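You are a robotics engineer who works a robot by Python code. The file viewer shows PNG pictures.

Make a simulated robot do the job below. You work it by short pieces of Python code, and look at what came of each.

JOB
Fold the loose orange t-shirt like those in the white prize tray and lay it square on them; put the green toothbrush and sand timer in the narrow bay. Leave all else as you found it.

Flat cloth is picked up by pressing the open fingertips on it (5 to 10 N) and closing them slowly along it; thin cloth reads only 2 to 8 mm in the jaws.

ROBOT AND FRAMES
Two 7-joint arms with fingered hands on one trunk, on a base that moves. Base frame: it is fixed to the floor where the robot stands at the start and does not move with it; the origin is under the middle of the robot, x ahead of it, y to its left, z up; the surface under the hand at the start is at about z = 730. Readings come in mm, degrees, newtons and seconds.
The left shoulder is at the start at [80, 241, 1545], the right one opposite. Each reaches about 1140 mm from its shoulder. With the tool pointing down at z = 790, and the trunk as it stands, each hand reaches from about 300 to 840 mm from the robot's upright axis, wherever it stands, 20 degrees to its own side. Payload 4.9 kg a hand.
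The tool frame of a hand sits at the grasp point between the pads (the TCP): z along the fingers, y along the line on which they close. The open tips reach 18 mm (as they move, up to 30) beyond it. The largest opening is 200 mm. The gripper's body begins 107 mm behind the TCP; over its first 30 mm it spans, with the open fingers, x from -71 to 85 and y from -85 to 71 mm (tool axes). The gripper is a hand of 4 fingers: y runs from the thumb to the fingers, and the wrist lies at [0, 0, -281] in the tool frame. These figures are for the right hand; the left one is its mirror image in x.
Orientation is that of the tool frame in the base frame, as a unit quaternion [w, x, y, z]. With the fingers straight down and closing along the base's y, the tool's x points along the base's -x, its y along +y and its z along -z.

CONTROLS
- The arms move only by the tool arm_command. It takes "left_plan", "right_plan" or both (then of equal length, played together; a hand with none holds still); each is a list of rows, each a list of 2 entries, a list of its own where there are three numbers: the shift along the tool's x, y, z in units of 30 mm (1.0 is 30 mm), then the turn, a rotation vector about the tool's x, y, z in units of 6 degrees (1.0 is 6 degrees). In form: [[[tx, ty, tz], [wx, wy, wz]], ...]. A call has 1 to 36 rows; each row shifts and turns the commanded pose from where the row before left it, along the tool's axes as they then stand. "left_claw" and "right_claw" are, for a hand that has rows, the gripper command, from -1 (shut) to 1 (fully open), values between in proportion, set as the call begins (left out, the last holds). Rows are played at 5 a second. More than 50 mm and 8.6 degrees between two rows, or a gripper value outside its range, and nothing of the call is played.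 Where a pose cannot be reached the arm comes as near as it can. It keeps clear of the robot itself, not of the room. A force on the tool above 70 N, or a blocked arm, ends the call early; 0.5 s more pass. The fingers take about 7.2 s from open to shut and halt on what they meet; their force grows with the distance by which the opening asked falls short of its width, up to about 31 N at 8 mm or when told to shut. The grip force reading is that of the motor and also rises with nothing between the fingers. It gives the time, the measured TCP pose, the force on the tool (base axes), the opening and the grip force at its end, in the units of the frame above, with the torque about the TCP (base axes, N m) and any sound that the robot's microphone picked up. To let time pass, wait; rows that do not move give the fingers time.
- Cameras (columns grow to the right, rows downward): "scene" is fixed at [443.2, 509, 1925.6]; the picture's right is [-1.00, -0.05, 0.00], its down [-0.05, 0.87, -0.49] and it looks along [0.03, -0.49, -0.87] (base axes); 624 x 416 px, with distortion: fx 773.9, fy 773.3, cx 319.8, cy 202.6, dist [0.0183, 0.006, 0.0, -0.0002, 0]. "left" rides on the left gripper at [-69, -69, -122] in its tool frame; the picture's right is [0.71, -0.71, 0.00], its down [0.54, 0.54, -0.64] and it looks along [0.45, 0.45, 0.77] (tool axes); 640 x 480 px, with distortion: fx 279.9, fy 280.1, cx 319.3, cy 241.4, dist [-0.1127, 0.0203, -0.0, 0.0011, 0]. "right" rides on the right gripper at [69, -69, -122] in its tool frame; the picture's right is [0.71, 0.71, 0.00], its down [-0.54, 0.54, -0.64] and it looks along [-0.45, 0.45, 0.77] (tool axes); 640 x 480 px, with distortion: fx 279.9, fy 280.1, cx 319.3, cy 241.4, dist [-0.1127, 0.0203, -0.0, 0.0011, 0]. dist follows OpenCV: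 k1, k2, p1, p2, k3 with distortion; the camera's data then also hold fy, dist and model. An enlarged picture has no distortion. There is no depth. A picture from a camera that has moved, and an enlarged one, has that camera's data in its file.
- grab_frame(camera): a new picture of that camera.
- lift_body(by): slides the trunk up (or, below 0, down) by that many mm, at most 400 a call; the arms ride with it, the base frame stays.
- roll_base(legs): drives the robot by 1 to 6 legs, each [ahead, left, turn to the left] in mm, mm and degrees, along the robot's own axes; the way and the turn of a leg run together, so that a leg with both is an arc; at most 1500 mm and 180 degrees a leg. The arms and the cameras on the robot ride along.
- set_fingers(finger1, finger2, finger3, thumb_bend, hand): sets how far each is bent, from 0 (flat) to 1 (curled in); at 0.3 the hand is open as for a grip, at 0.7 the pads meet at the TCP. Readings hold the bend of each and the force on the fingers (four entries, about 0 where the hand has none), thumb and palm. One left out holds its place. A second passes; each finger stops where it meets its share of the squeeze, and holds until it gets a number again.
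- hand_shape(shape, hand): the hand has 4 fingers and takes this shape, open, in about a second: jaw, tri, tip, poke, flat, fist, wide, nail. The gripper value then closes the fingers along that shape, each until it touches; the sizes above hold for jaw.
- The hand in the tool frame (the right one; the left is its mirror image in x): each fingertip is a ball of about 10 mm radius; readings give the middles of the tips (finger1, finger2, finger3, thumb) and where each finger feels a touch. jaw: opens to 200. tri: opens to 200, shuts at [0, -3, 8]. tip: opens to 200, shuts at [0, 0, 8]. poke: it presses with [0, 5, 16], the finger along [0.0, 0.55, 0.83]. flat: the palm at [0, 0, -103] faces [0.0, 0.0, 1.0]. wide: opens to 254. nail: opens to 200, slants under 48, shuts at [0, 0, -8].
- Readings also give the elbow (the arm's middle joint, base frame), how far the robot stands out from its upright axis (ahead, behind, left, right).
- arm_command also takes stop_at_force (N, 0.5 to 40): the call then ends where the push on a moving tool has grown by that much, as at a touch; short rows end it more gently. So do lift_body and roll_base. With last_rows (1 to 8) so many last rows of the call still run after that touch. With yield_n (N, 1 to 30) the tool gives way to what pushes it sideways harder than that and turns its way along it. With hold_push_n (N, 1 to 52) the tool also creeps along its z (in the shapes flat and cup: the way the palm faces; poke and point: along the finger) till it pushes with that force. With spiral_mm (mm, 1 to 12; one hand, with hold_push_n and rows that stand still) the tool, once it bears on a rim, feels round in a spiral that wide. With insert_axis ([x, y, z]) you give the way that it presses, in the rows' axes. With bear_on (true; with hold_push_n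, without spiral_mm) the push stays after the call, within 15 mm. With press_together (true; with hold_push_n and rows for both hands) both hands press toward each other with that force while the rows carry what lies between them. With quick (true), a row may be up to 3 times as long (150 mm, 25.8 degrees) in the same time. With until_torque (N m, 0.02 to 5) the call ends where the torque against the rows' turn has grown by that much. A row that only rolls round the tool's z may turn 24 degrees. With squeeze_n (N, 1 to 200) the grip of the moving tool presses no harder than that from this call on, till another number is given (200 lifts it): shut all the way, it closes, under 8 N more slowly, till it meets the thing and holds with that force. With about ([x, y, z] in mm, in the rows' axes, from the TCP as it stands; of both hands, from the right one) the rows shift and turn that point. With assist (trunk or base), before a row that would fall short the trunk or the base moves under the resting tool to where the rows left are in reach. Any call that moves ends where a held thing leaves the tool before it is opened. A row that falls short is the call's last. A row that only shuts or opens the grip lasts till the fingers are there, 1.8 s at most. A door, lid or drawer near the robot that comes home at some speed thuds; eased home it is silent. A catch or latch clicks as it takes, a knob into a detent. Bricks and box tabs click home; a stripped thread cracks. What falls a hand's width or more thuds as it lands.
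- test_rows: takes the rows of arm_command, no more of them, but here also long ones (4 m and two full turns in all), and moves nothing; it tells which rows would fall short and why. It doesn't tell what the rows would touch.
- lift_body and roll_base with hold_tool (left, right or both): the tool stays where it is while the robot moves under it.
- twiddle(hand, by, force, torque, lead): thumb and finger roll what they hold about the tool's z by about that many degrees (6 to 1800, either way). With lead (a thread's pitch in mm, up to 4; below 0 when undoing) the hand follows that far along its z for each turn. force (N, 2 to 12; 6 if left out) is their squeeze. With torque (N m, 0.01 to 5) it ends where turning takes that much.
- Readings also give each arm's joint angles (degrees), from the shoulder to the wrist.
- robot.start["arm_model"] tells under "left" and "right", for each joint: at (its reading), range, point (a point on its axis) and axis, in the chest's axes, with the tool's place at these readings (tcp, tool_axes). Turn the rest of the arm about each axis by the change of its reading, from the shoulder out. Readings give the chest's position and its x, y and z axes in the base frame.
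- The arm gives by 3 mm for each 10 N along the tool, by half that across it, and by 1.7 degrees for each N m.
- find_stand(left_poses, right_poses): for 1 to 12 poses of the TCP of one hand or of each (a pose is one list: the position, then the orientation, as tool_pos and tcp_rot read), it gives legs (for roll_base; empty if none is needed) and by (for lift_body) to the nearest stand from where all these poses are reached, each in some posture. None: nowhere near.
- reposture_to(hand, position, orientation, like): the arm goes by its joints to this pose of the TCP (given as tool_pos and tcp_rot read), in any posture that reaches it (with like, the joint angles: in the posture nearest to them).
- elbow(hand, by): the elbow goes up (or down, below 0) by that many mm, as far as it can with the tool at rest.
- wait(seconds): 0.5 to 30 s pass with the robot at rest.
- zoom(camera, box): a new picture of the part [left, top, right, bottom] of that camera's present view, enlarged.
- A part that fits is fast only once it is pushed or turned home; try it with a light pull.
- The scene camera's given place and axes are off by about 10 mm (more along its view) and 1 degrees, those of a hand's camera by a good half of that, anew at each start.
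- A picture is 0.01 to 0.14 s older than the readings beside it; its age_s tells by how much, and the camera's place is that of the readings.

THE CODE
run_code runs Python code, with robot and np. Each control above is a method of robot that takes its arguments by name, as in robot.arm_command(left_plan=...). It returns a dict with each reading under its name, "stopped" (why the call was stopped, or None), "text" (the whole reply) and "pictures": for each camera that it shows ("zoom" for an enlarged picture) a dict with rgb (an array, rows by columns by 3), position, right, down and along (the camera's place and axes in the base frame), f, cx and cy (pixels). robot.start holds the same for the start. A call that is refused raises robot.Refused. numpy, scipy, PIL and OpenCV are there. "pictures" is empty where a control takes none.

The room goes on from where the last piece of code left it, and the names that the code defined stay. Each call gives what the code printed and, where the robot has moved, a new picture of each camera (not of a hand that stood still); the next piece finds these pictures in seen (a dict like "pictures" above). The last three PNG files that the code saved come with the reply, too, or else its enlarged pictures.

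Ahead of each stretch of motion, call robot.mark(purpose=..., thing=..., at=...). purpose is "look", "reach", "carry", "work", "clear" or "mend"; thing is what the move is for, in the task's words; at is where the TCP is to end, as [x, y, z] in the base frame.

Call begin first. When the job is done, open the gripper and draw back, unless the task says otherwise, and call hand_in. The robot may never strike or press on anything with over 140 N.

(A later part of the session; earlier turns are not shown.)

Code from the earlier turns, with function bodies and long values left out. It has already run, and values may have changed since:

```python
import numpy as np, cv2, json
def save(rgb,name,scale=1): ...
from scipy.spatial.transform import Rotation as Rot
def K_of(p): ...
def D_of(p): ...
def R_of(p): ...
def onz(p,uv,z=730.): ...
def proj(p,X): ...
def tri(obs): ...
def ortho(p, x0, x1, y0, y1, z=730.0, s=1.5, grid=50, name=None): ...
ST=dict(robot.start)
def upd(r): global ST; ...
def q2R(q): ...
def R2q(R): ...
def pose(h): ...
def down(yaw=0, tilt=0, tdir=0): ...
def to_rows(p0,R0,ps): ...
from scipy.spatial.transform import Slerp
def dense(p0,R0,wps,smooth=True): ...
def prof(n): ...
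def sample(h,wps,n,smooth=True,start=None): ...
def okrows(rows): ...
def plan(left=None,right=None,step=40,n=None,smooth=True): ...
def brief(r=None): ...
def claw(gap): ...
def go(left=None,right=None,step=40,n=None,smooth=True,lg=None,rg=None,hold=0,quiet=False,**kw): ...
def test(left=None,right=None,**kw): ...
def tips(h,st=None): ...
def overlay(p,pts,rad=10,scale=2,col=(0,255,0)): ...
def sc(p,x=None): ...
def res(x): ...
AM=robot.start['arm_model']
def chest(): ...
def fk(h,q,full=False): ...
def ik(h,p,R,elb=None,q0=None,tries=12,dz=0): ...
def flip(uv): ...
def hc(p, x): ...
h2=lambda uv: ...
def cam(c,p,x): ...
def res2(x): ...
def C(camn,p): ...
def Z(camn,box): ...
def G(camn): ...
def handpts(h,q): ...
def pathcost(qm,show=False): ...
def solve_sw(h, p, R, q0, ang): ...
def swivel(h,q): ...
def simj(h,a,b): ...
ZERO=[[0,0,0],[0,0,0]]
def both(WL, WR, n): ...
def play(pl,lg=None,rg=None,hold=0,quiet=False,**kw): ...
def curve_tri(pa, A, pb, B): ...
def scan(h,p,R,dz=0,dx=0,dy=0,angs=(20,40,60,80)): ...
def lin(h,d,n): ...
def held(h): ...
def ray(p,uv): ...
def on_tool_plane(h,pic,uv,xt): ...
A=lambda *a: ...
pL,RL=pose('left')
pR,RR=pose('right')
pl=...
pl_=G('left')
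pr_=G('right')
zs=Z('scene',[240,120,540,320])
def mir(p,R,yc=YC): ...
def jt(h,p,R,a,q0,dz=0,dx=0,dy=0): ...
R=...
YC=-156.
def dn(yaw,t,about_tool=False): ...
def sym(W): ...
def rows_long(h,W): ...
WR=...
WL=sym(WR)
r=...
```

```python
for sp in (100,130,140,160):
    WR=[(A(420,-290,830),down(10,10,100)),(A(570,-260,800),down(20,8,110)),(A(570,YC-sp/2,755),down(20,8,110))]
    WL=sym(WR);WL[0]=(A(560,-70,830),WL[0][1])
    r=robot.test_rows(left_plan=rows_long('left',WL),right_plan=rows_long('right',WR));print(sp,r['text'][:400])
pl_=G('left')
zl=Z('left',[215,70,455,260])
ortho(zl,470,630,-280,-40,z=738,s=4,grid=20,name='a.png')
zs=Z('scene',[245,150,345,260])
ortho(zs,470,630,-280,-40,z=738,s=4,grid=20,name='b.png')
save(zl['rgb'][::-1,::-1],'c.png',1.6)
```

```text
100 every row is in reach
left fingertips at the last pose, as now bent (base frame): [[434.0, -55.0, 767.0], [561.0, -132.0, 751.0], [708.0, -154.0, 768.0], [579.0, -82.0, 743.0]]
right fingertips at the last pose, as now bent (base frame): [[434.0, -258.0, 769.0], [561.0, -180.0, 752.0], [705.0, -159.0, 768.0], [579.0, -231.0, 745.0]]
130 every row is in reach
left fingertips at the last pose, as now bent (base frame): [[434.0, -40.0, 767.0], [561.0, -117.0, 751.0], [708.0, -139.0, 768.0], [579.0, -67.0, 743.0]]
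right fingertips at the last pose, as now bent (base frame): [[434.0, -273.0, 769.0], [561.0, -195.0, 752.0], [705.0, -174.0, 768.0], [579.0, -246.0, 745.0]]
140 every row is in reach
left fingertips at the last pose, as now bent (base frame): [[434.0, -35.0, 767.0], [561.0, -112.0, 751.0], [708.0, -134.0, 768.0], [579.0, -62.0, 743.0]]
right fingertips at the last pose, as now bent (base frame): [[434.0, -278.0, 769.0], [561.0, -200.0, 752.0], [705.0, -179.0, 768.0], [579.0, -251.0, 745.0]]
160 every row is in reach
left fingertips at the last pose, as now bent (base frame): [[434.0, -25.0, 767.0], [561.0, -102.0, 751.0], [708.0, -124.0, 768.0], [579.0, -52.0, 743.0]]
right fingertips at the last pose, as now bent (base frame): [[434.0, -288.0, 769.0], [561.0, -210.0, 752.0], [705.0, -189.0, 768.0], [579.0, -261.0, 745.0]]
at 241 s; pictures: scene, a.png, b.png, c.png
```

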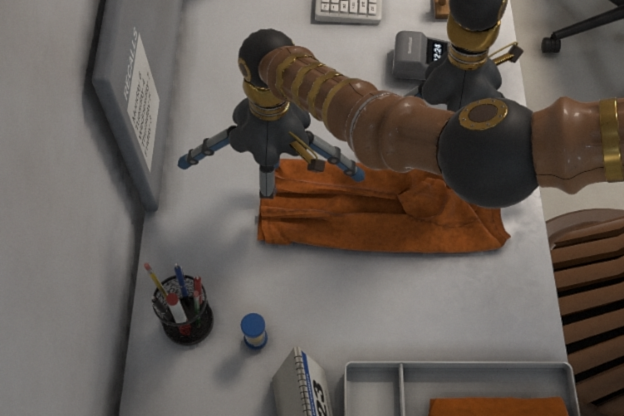

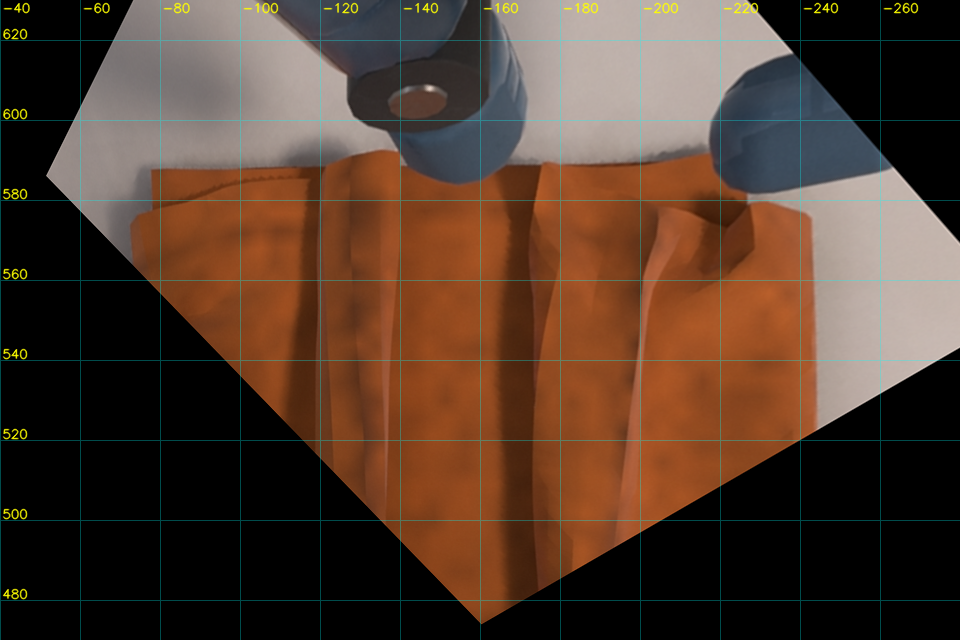

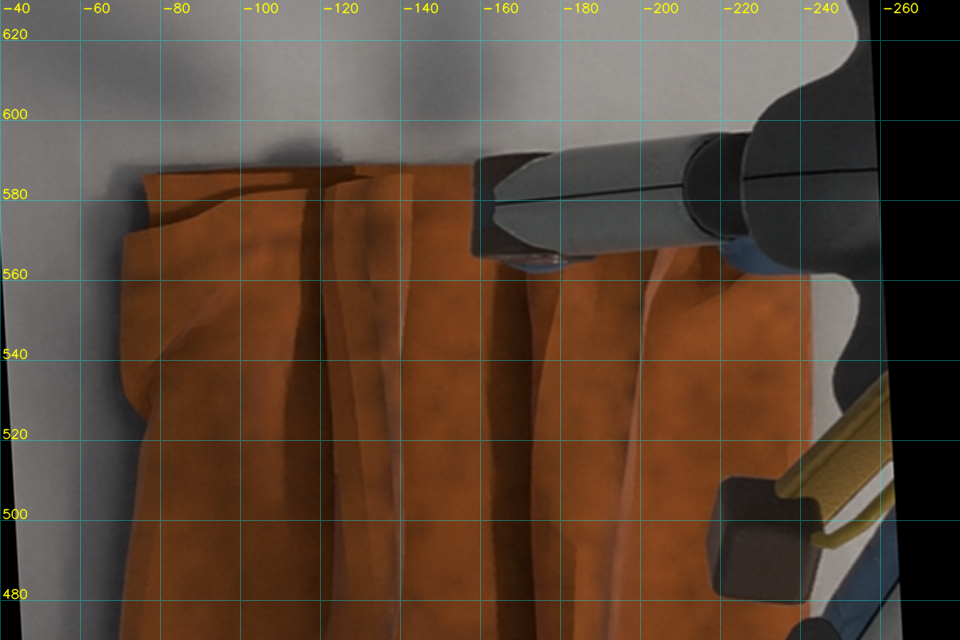

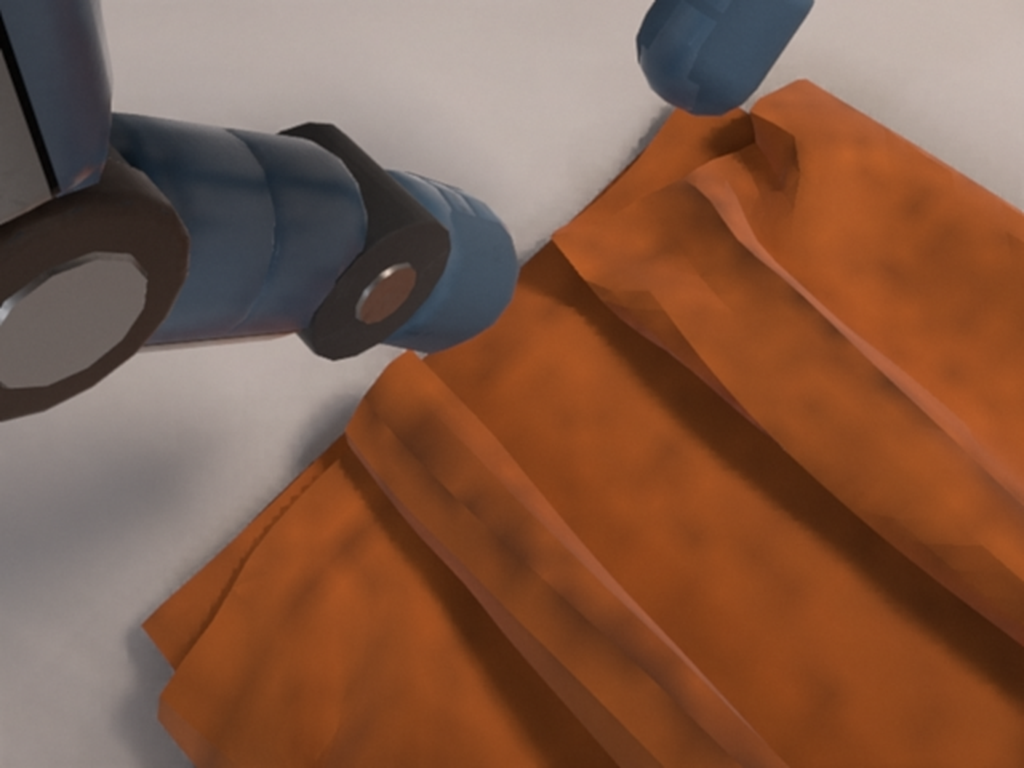

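```python
print({k:v for k,v in ST.items() if k.startswith('left') and k not in('left_joint angles',)})
def finger_pts(rt,zt):
    # (radial, z, radius) along one finger, from its tip position
    mid=np.array([np.interp(rt,[10,27,116,145],[54,66,100,108]),np.interp(rt,[10,27,116,145],[-48,-52,-68,-76])])
    tip=np.array([rt,zt]);base=np.array([56,-112.])
    dis=tip+np.array([np.interp(rt,[10,27,116,145],[16,15,-2,-10]),-28])
    out=[]
    for a,b,r0,r1 in((base,mid,15,14),(mid,dis,14,12),(dis,tip,12,10)):
        for s in np.linspace(0,1,5): out.append([*(a+(b-a)*s),r0+(r1-r0)*s])
    return np.array(out)
def hand_sph(h,p,R,gap):
    rt=10+gap/2; rs=np.interp(gap,[0,30],[116,146]);zs=np.interp(gap,[0,30],[6,-13])
    S=[];names=[]
    for d,(r_,z_),nm in(((0,1),(rt,8.5),'f2'),((0,-1),(rt,8.5),'th'),((1,0),(rs,zs),'s+'),((-1,0),(rs,zs),'s-')):
        for r,z,rad in finger_pts(r_,z_): S.append([d[0]*r,d[1]*r,z,rad]);names.append(nm)
        S.append([d[0]*45,d[1]*45,-133,27]);names.append('palm')
    for z,rad in((-140,45),(-175,42),(-210,42),(-245,45),(-281,58)): S.append([0,0,z,rad]);names.append('wrist')
    sx=1 if h=='right' else -1
    for q in((69,-69,-124,21),(55,-55,-145,15),(40,-40,-165,15)): S.append([sx*q[0],q[1],q[2],q[3]]);names.append('cam')
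    S=np.array(S,float);return np.c_[np.array(p,float)+R.apply(S[:,:3]),S[:,3]],names
def hh(L,gl,Rr,gr):
    a,na=hand_sph('left',*L,gl);b,nb=hand_sph('right',*Rr,gr)
    D=np.linalg.norm(a[:,None,:3]-b[None,:,:3],axis=2)-a[:,None,3]-b[None,:,3]
    i,j=np.unravel_index(D.argmin(),D.shape);return round(D.min()),na[i],nb[j]
def lowest(h,P,g):
    a,na=hand_sph(h,*P,g);o={}
    for s,n in zip(a,na): o[n]=min(o.get(n,1e9),round(s[2]-s[3]))
    return o
def plan_poses(h,rows):
    p,R=pose(h);o=[]
    for d,w in rows:
        p=p+R.apply(np.array(d)*30);R=R*Rot.from_rotvec(np.radians(np.array(w)*6));o.append((p,R))
    return o
def plan_clear(pl,gl,gr):
    n=len(next(iter(pl.values())))
    L=plan_poses('left',pl['left_plan']) if 'left_plan' in pl else [pose('left')]*n
    Rr=plan_poses('right',pl['right_plan']) if 'right_plan' in pl else [pose('right')]*n
    return [hh(a,gl,b,gr) for a,b in zip(L,Rr)]
for t in(4,6,8,10):
  for psi in(10,15,20):
    L=(A(560,-87,753),down(180-psi,t,-90-psi));Rr=(A(560,-226,753),down(psi,t,90+psi))
    L2=(A(560,-95,753),down(180-psi,t,-90-psi));R2=(A(560,-217,753),down(psi,t,90+psi))
    print(t,psi,hh(L,36,Rr,42),hh(L2,0,R2,0))
```

```text
{'left_tool_pos': [565.4, -168.4, 806.2], 'left_tcp_rot': [-0.03, 0.999, -0.001, 0.017], 'left_ft_force': [-0.5, 0.9, -0.5], 'left_wrist_torque': [-0.17, -0.04, 0.06], 'left_finger_gap': 35.8, 'left_grip_force': 0.0, 'left_shape': 'tip', 'left_bend': [0.0, 0.63, 0.0, 0.63], 'left_finger forces': [0.0, 0.0, 0.0, 0.0, 0.0, 0.1], 'left_fingertips': [[-145.2, -0.6, -12.9], [0.2, 27.1, 7.9], [145.3, -0.2, -13.1], [-0.2, -26.5, 7.9]], 'left_elbow': [290.0, 79.0, 1278.0], "left joints allow a turn about the tool's z of": [130.0, -210.0], 'left_mean force': [-0.7, 1.42, 7.13], 'left_touch': [None, None, None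, [-0.2, -10.9, 19.3]]}
4 10 (-13, 'f2', 'f2') (-6, 'f2', 'f2')
4 15 (-11, 'f2', 'f2') (-4, 'f2', 'f2')
4 20 (-8, 'f2', 'f2') (-1, 'f2', 'f2')
6 10 (-9, 'f2', 'f2') (-2, 'f2', 'f2')
6 15 (-7, 'f2', 'f2') (0, 'f2', 'f2')
6 20 (-4, 'f2', 'f2') (2, 'f2', 'f2')
8 10 (-5, 'f2', 'f2') (2, 'f2', 'f2')
8 15 (-3, 'f2', 'f2') (4, 'f2', 'f2')
8 20 (0, 'f2', 'f2') (6, 'f2', 'f2')
10 10 (-1, 'f2', 'f2') (6, 'f2', 'f2')
10 15 (1, 'f2', 'f2') (7, 'f2', 'f2')
10 20 (4, 'f2', 'f2') (10, 'f2', 'f2')
at 241 s; pictures: none, as the robot has not moved
```

```python
RLh=down(165,5,-105);RRh=down(15,5,105)
WL=[(A(563,-120,806),down(174,4,-20)),(A(560,-86,790),RLh),(A(560,-84,772),RLh),(A(560,-84,756),RLh)]
WR=[(A(380,-268,822),down(0,12,90)),(A(520,-272,812),down(10,12,100)),(A(552,-262,800),down(15,12,105)),(A(560,-256,790),down(15,12,105))]
pl,d=both(WL,WR,14)
print(len(pl['left_plan']),plan_clear(pl,36,36))
print(robot.test_rows(**pl)['text'])
print(lowest('left',WL[-1],36))
```

```text
14 [(83, 's-', 's-'), (96, 's-', 's-'), (94, 'f2', 's-'), (80, 'f2', 's-'), (72, 'f2', 's-'), (69, 'f2', 's-'), (72, 'f2', 's-'), (83, 'f2', 's-'), (79, 'f2', 'f2'), (66, 'f2', 'f2'), (58, 'f2', 'f2'), (49, 'f2', 'f2'), (43, 'f2', 'f2'), (40, 'f2', 'f2')]
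every row is in reach
left fingertips at the last pose, as now bent (base frame): [[420.0, -45.0, 768.0], [553.0, -110.0, 750.0], [701.0, -120.0, 769.0], [567.0, -59.0, 745.0]]
right fingertips at the last pose, as now bent (base frame): [[420.0, -297.0, 804.0], [553.0, -229.0, 789.0], [699.0, -222.0, 803.0], [567.0, -280.0, 778.0]]
{'f2': 740, 'palm': 858, 'th': 735, 's+': 759, 's-': 759, 'wrist': 850, 'cam': 853}
at 241 s; pictures: scene
```

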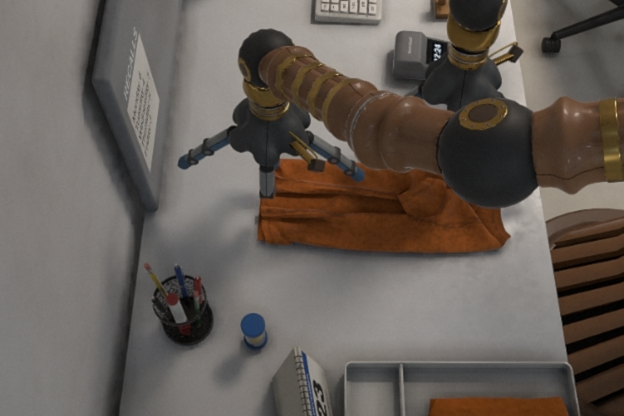

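```python
robot.mark(purpose='reach',thing='hem corners of the orange t-shirt',at=[560,-84,752])
r=play(pl,quiet=True)
r=upd(robot.arm_command(left_plan=[ZERO]*4,hold_push_n=7)); brief(r)
pl_=G('left');pr_=G('right')
save(pl_['rgb'][::-1,::-1],'b.png',2);save(pr_['rgb'],'c.png',2)
ortho(pr_,470,630,-280,-40,z=738,s=4,grid=20,name='a.png')
print(ST['left_touch'])
```

```text
left p [560.4 -83.  750.7] z [-0.02 -0.08 -1.  ] y [-0.26 -0.96  0.08] F [0.7, 2.8, 8.5] gap 34.6 grip 0.1 J [14.0, 64.5, -107.6, 50.0, 84.5, -58.5, -64.7] elb [269.0, 152.0, 1241.0]
right p [ 560.6 -255.7  790.7] z [-0.05  0.2  -0.98] y [-0.25  0.95  0.2 ] F [0.2, 0.2, 0.5] gap 35.5 grip 0.0 J [25.4, 58.4, -91.3, 57.7, 74.6, -68.2, -71.9] elb [236.0, -515.0, 1210.0]
t 246.1 stopped None chest [-198.9, -148.6, 1444.6]
  > left joints allow a turn about the tool's z of: [100.0, -240.0]
[None, None, None, [-0.8, -27.3, 19.2]]
at 246 s; pictures: scene, right, left, b.png, c.png, a.png
```

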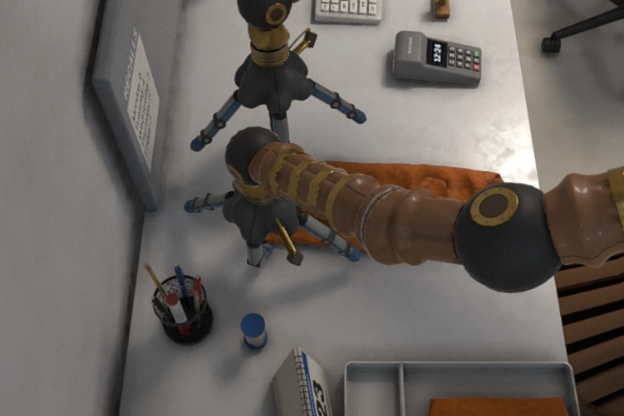

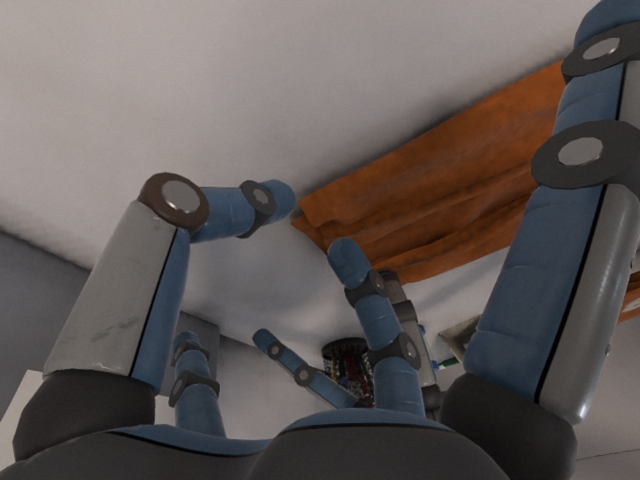

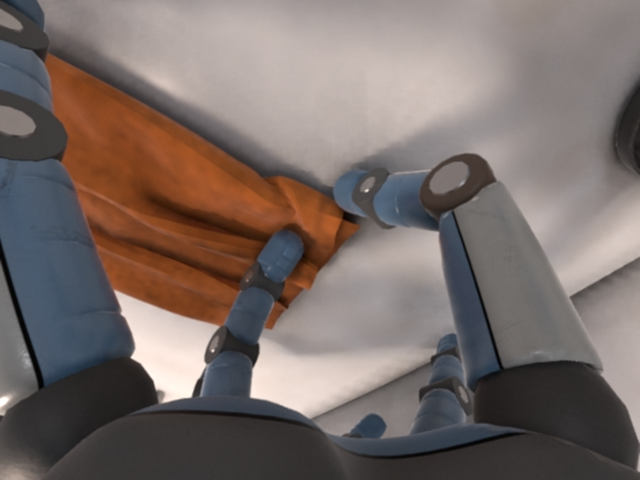

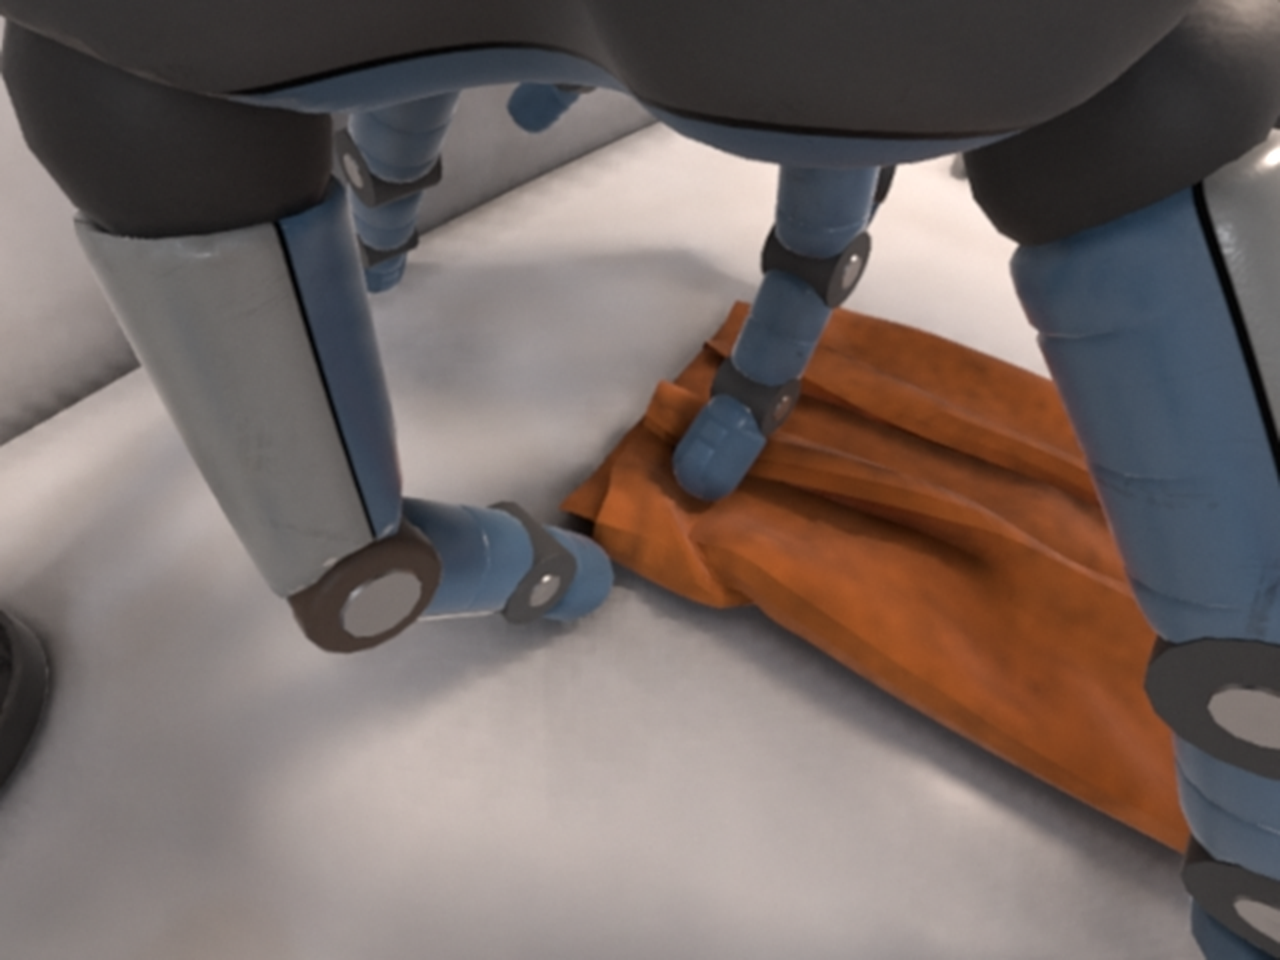

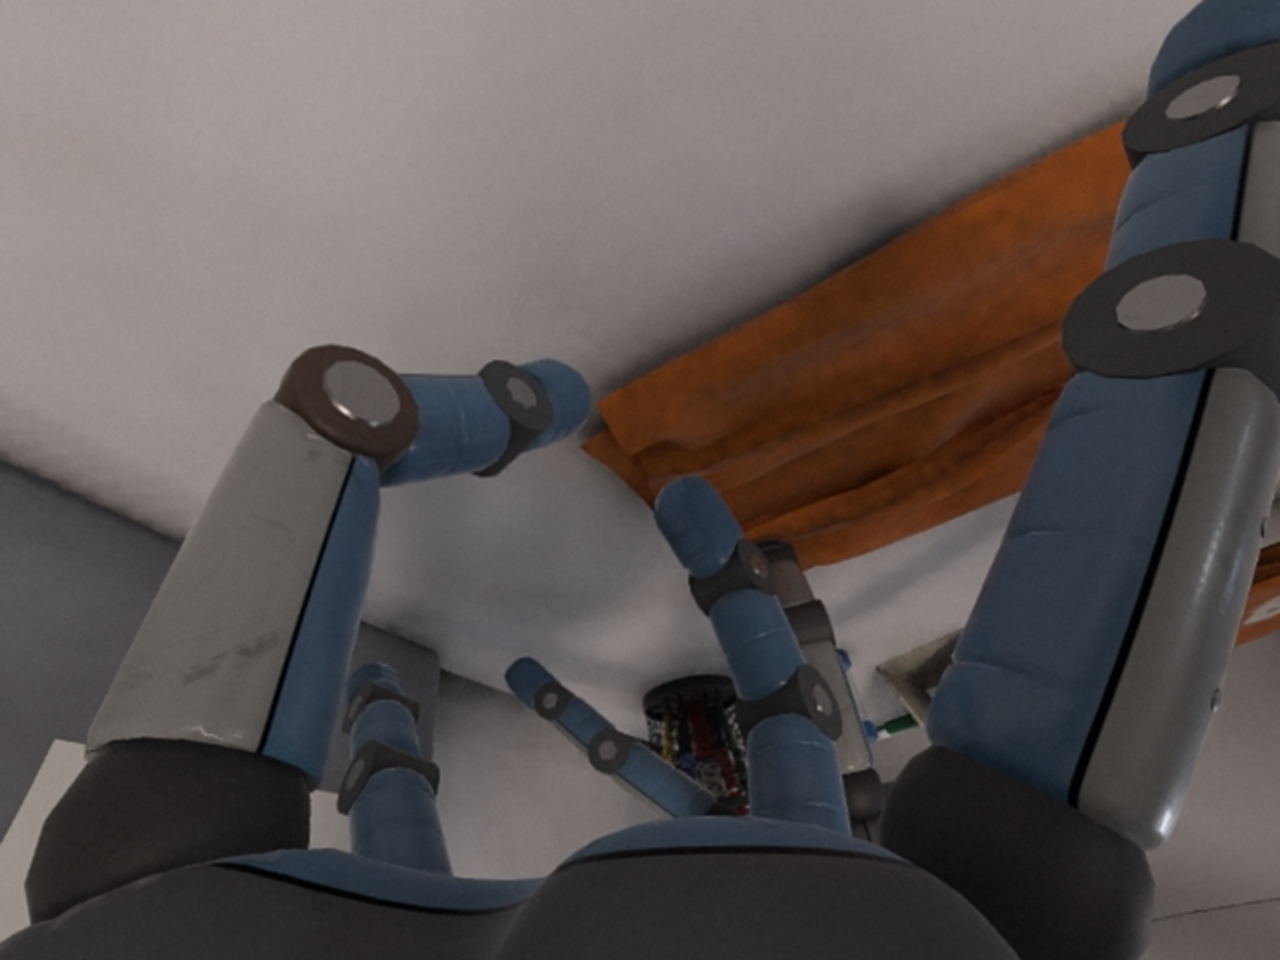

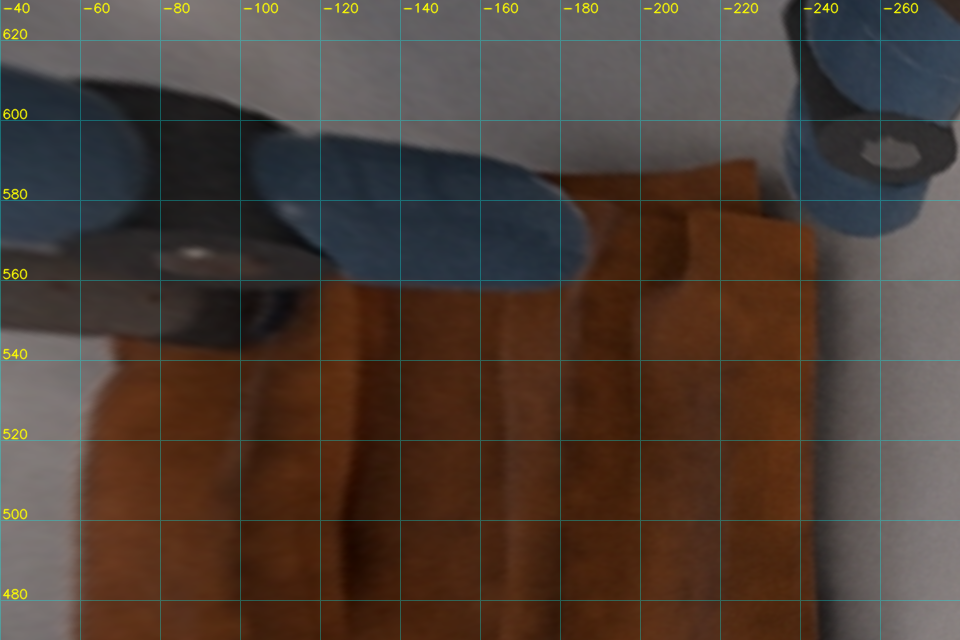

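```python
p,R=pose('left')
R1=down(165,1,-105);inw=np.array([np.cos(np.radians(-105)),np.sin(np.radians(-105)),0])
sl=Slerp([0,1],Rot.concatenate([R,R1]))
ps=[(p+inw*2*(i+1),sl(min(1,(i+1)/2))) for i in range(6)]
Lp=to_rows(p,R,ps)+[ZERO]*4
r=upd(robot.arm_command(left_plan=Lp,left_claw=-1,hold_push_n=7,squeeze_n=14)); brief(r)
print(held('left'),ST['left_touch'],ST['left_bend'])
pl_=G('left')
save(pl_['rgb'][::-1,::-1],'b.png',2)
zl=Z('left',[260,150,420,290]);save(zl['rgb'][::-1,::-1],'c.png',1.6)
```

```text
left p [557.1 -95.7 750.2] z [-0.01 -0.03 -1.  ] y [-0.26 -0.97  0.03] F [0.1, 2.5, 8.4] gap 0.6 grip 13.7 J [11.6, 64.9, -108.4, 49.8, 82.4, -59.5, -61.2] elb [273.0, 135.0, 1243.0]
right p [ 560.5 -256.2  790.9] z [-0.05  0.2  -0.98] y [-0.25  0.95  0.2 ] F [-1.4, 0.0, 1.5] gap 35.5 grip 0.0 J [25.4, 58.4, -91.3, 57.7, 74.6, -68.2, -71.9] elb [236.0, -515.0, 1210.0]
t 248.6 stopped None chest [-199.1, -149.0, 1444.6]
  > left joints allow a turn about the tool's z of: [110.0, -240.0]
(17.4, [-1.0, 12.0, 7.0], [-0.0, -6.0, 9.0], 13.7) [None, None, None, [1.2, -9.4, 20.5]] [0.21, 0.69, 0.21, 0.7]
at 249 s; pictures: scene, left, b.png, c.png
```

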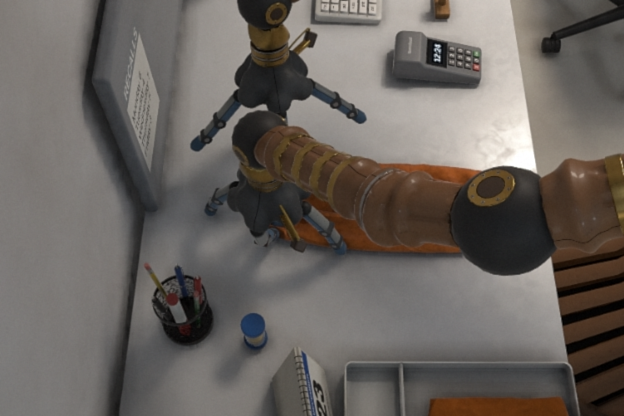

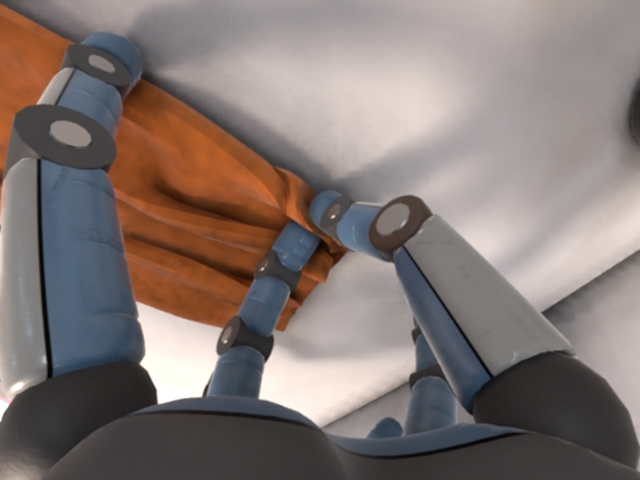

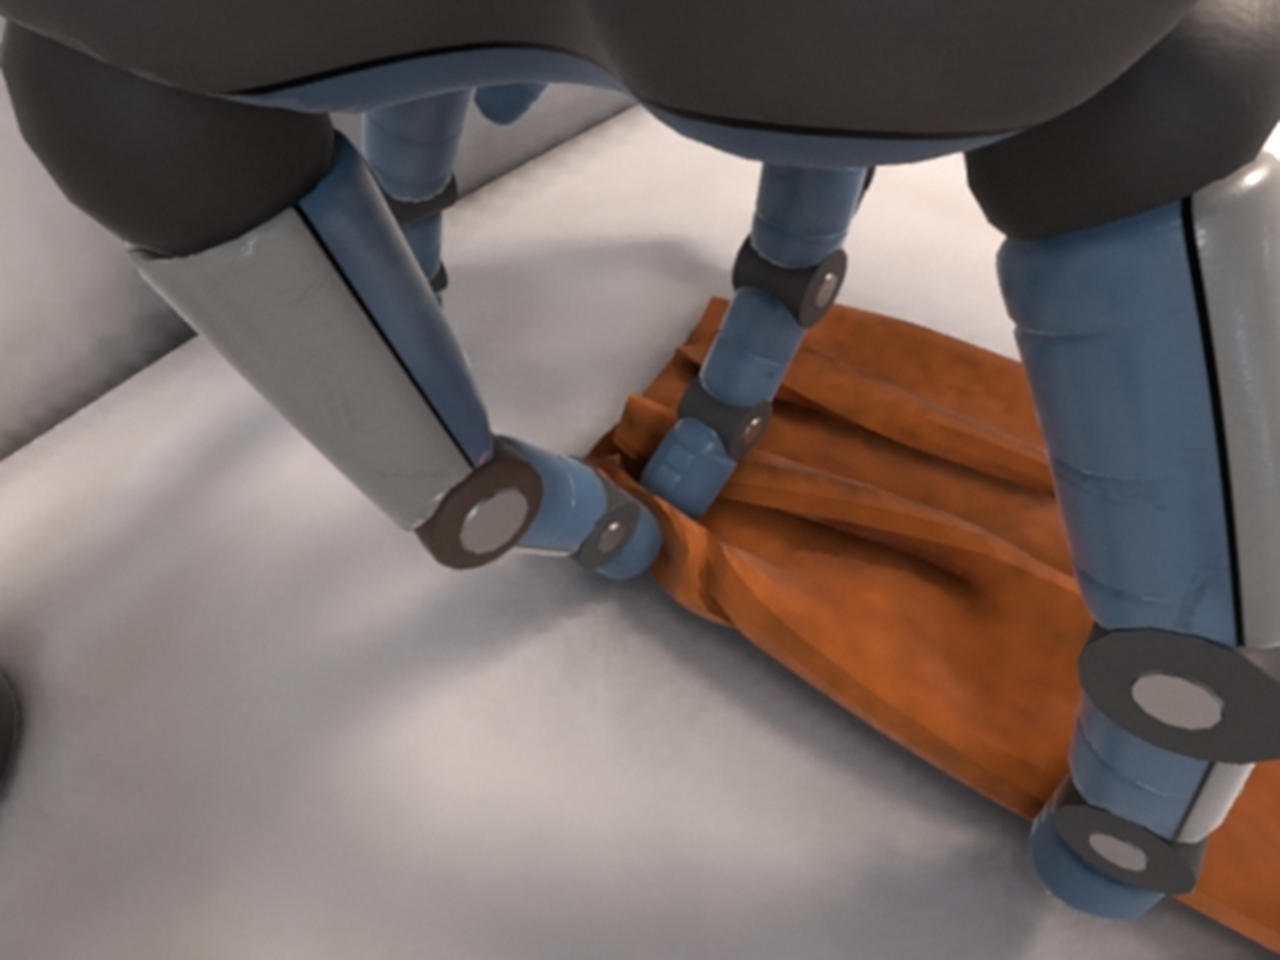

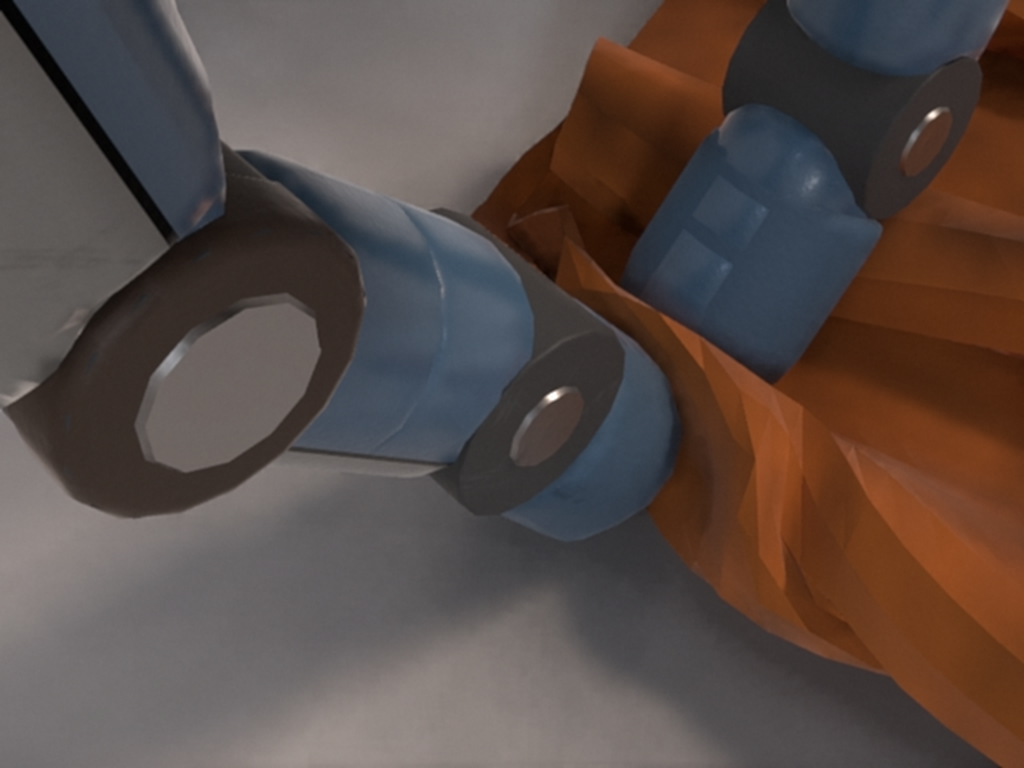

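```python
WL=[(A(557,-93,757),down(165,15,-105)),(A(557,-90,760),down(165,24,-105)),(A(557,-90,760),down(165,25,-105))]
WR=[(A(559,-242,786),down(15,8,105)),(A(558,-230,774),down(15,4,105)),(A(558,-229,755),down(15,3,105))]
pl,d=both(WL,WR,7)
print(plan_clear(pl,0,36));print(robot.test_rows(**pl)['text'].split('\n')[0]); print(lowest('left',WL[-1],0))
r=play(pl,quiet=True)
r=upd(robot.arm_command(right_plan=[ZERO]*4,hold_push_n=7)); brief(r)
print(held('left'),ST['right_touch'])
pl_=G('left');pr_=G('right')
save(pl_['rgb'][::-1,::-1],'b.png',2);save(pr_['rgb'][::-1,::-1],'c.png',2)
```

```text
[(30, 'f2', 'f2'), (32, 'f2', 'f2'), (32, 'f2', 'f2'), (30, 'f2', 'f2'), (25, 'f2', 'f2'), (23, 'f2', 'f2'), (25, 'f2', 'f2')]
every row is in reach
{'f2': 747, 'palm': 835, 'th': 738, 's+': 745, 's-': 745, 'wrist': 842, 'cam': 822}
left p [556.8 -89.7 756.5] z [-0.11 -0.4  -0.91] y [-0.24 -0.88  0.41] F [0.6, 0.7, 0.4] gap 0.3 grip 13.4 J [18.5, 58.2, -94.3, 43.0, 97.0, -60.6, -87.5] elb [245.0, 174.0, 1206.0]
right p [ 557.4 -228.6  751.4] z [-0.02  0.05 -1.  ] y [-0.26  0.96  0.05] F [-1.3, 1.8, 2.2] gap 34.6 grip 0.0 J [17.5, 57.7, -93.6, 52.6, 67.9, -66.9, -65.4] elb [246.0, -463.0, 1204.0]
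t 252.9 stopped None chest [-198.0, -148.1, 1444.6]
  > right joints allow a turn about the tool's z of: [250.0, -100.0]
(17.4, [-1.0, 12.0, 7.0], [-0.0, -6.0, 9.0], 13.4) [None, [1.4, 10.4, 21.4], None, None]
at 253 s; pictures: scene, right, left, b.png, c.png
```

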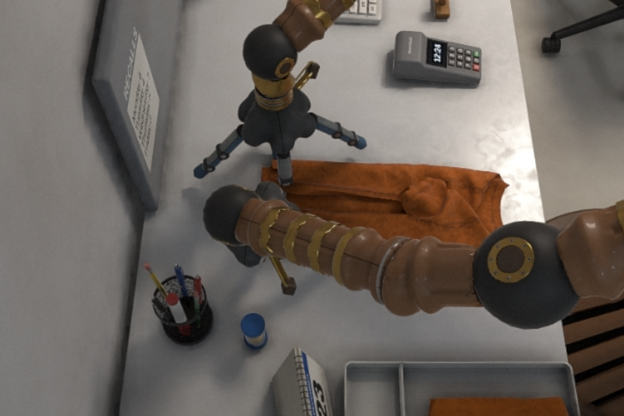

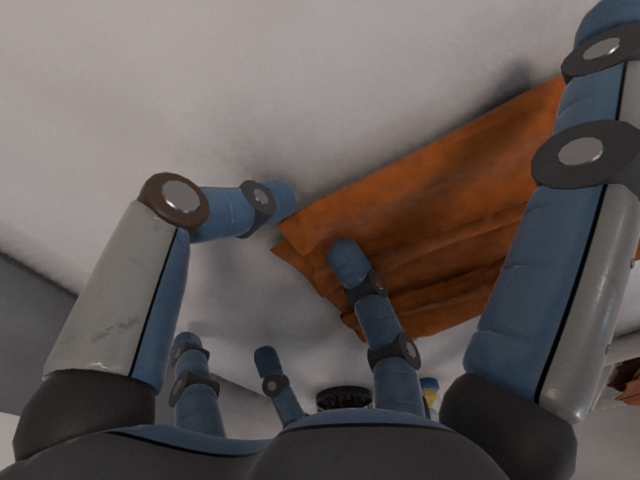

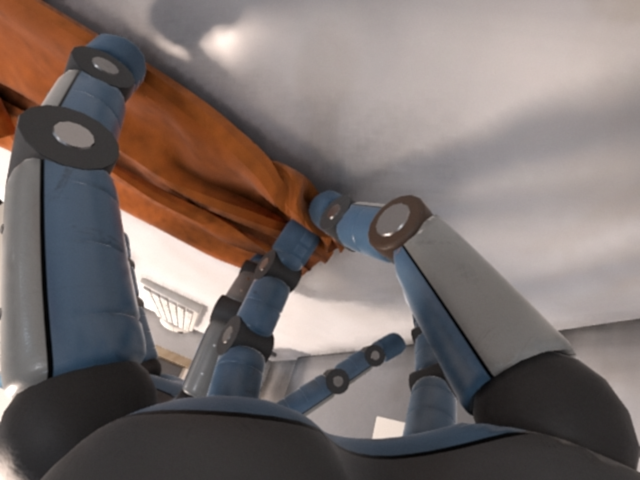

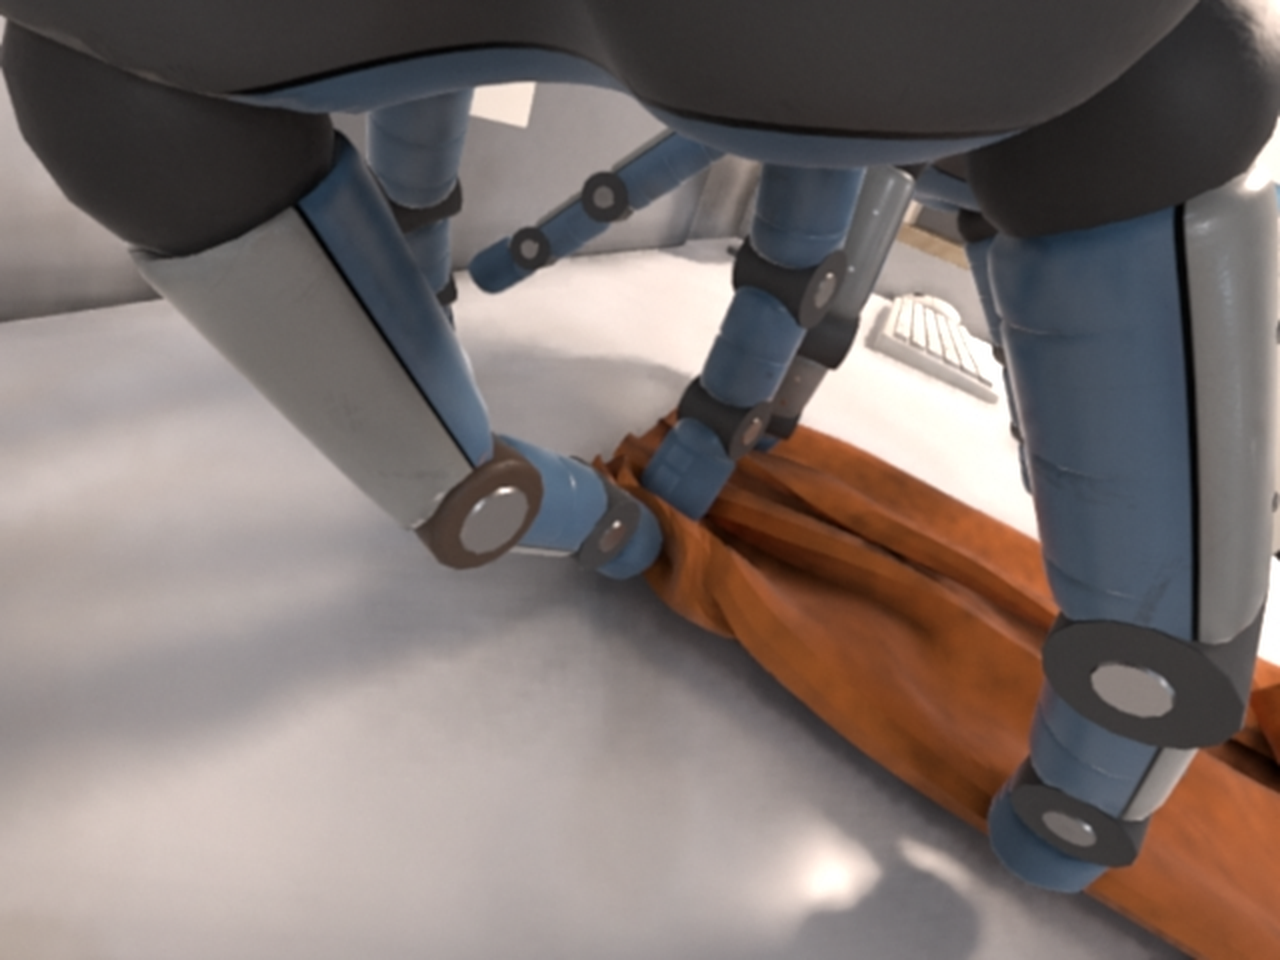

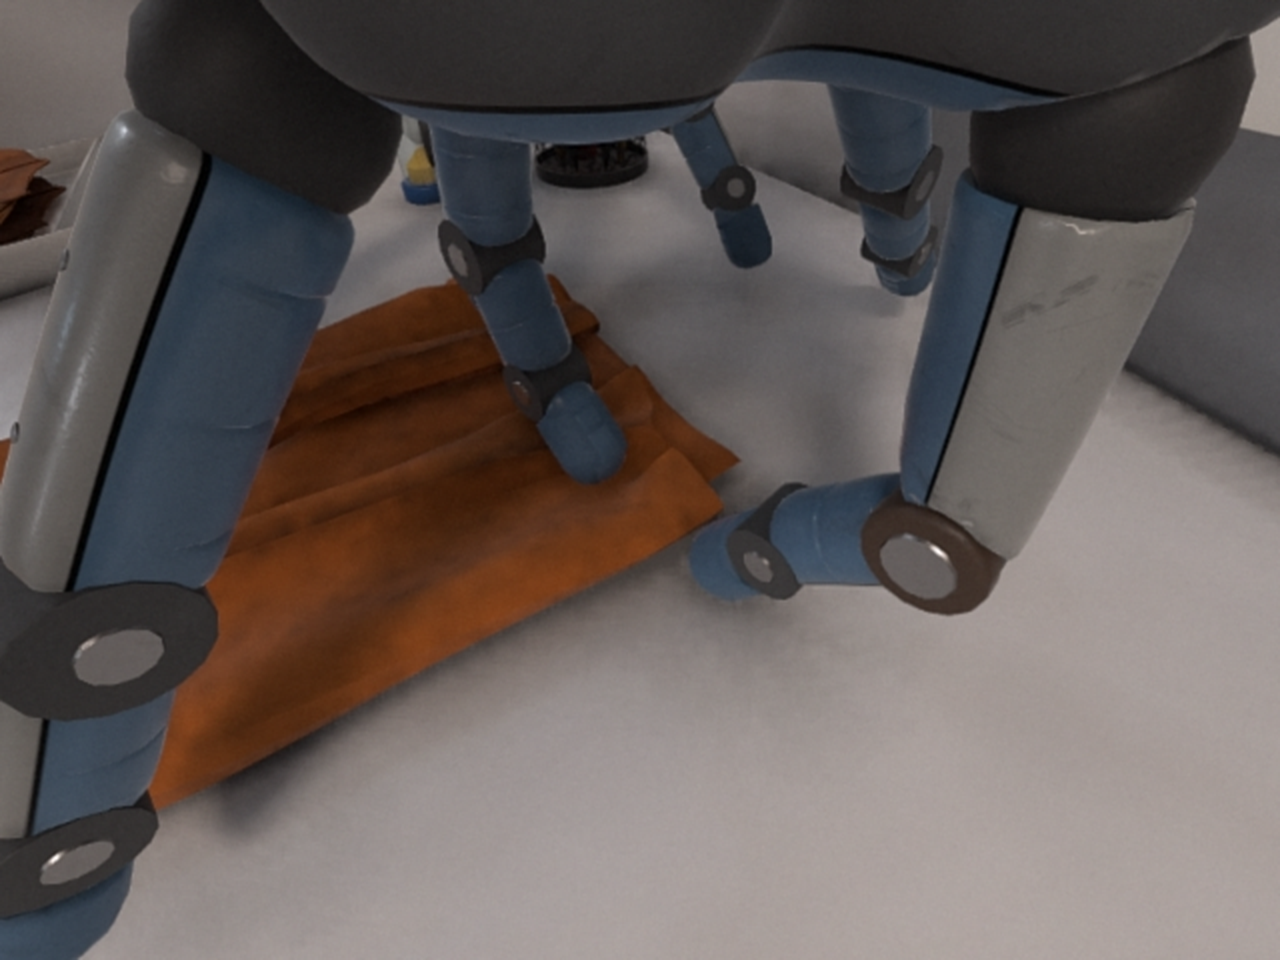

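```python
r=upd(robot.arm_command(right_plan=[ZERO]*2,hold_push_n=7)); print(pose('right')[0],ST['right_ft_force'])
p,R=pose('right')
R1=down(15,1,105);inw=np.array([np.cos(np.radians(105)),np.sin(np.radians(105)),0])
sl=Slerp([0,1],Rot.concatenate([R,R1]))
ps=[(p+inw*1.8*(i+1),sl(min(1,(i+1)/2))) for i in range(6)]
Rp=to_rows(p,R,ps)+[ZERO]*4
r=upd(robot.arm_command(right_plan=Rp,right_claw=-1,hold_push_n=7,squeeze_n=14)); brief(r)
print(held('left'),held('right'),ST['right_touch'],ST['right_bend'])
pr_=G('right')
save(pr_['rgb'][::-1,::-1],'b.png',2)
zr=Z('right',[230,150,390,290]);save(zr['rgb'][::-1,::-1],'c.png',1.6)
```

```text
[ 557.9 -228.4  750.4] [-0.5, -0.9, 6.3]
left p [556.7 -89.5 756.6] z [-0.11 -0.4  -0.91] y [-0.24 -0.88  0.41] F [0.4, 0.6, 0.6] gap 0.3 grip 13.3 J [18.4, 58.2, -94.3, 42.9, 97.0, -60.6, -87.6] elb [246.0, 174.0, 1206.0]
right p [ 555.3 -217.9  751.1] z [-0.    0.02 -1.  ] y [-0.25  0.97  0.02] F [-0.6, -0.1, 6.0] gap 0.0 grip 13.7 J [15.8, 57.9, -93.9, 52.5, 66.2, -67.5, -62.3] elb [248.0, -452.0, 1204.0]
t 256.3 stopped None chest [-198.6, -147.9, 1444.6]
  > right joints allow a turn about the tool's z of: [250.0, -110.0]
(17.4, [-1.0, 12.0, 7.0], [-0.0, -6.0, 9.0], 13.3) (19.4, [0.0, 12.0, 7.0], [0.0, -8.0, 9.0], 13.7) [None, None, None, [0.8, -28.7, 18.4]] [0.21, 0.7, 0.19, 0.7]
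at 256 s; pictures: scene, right, b.png, c.png
```

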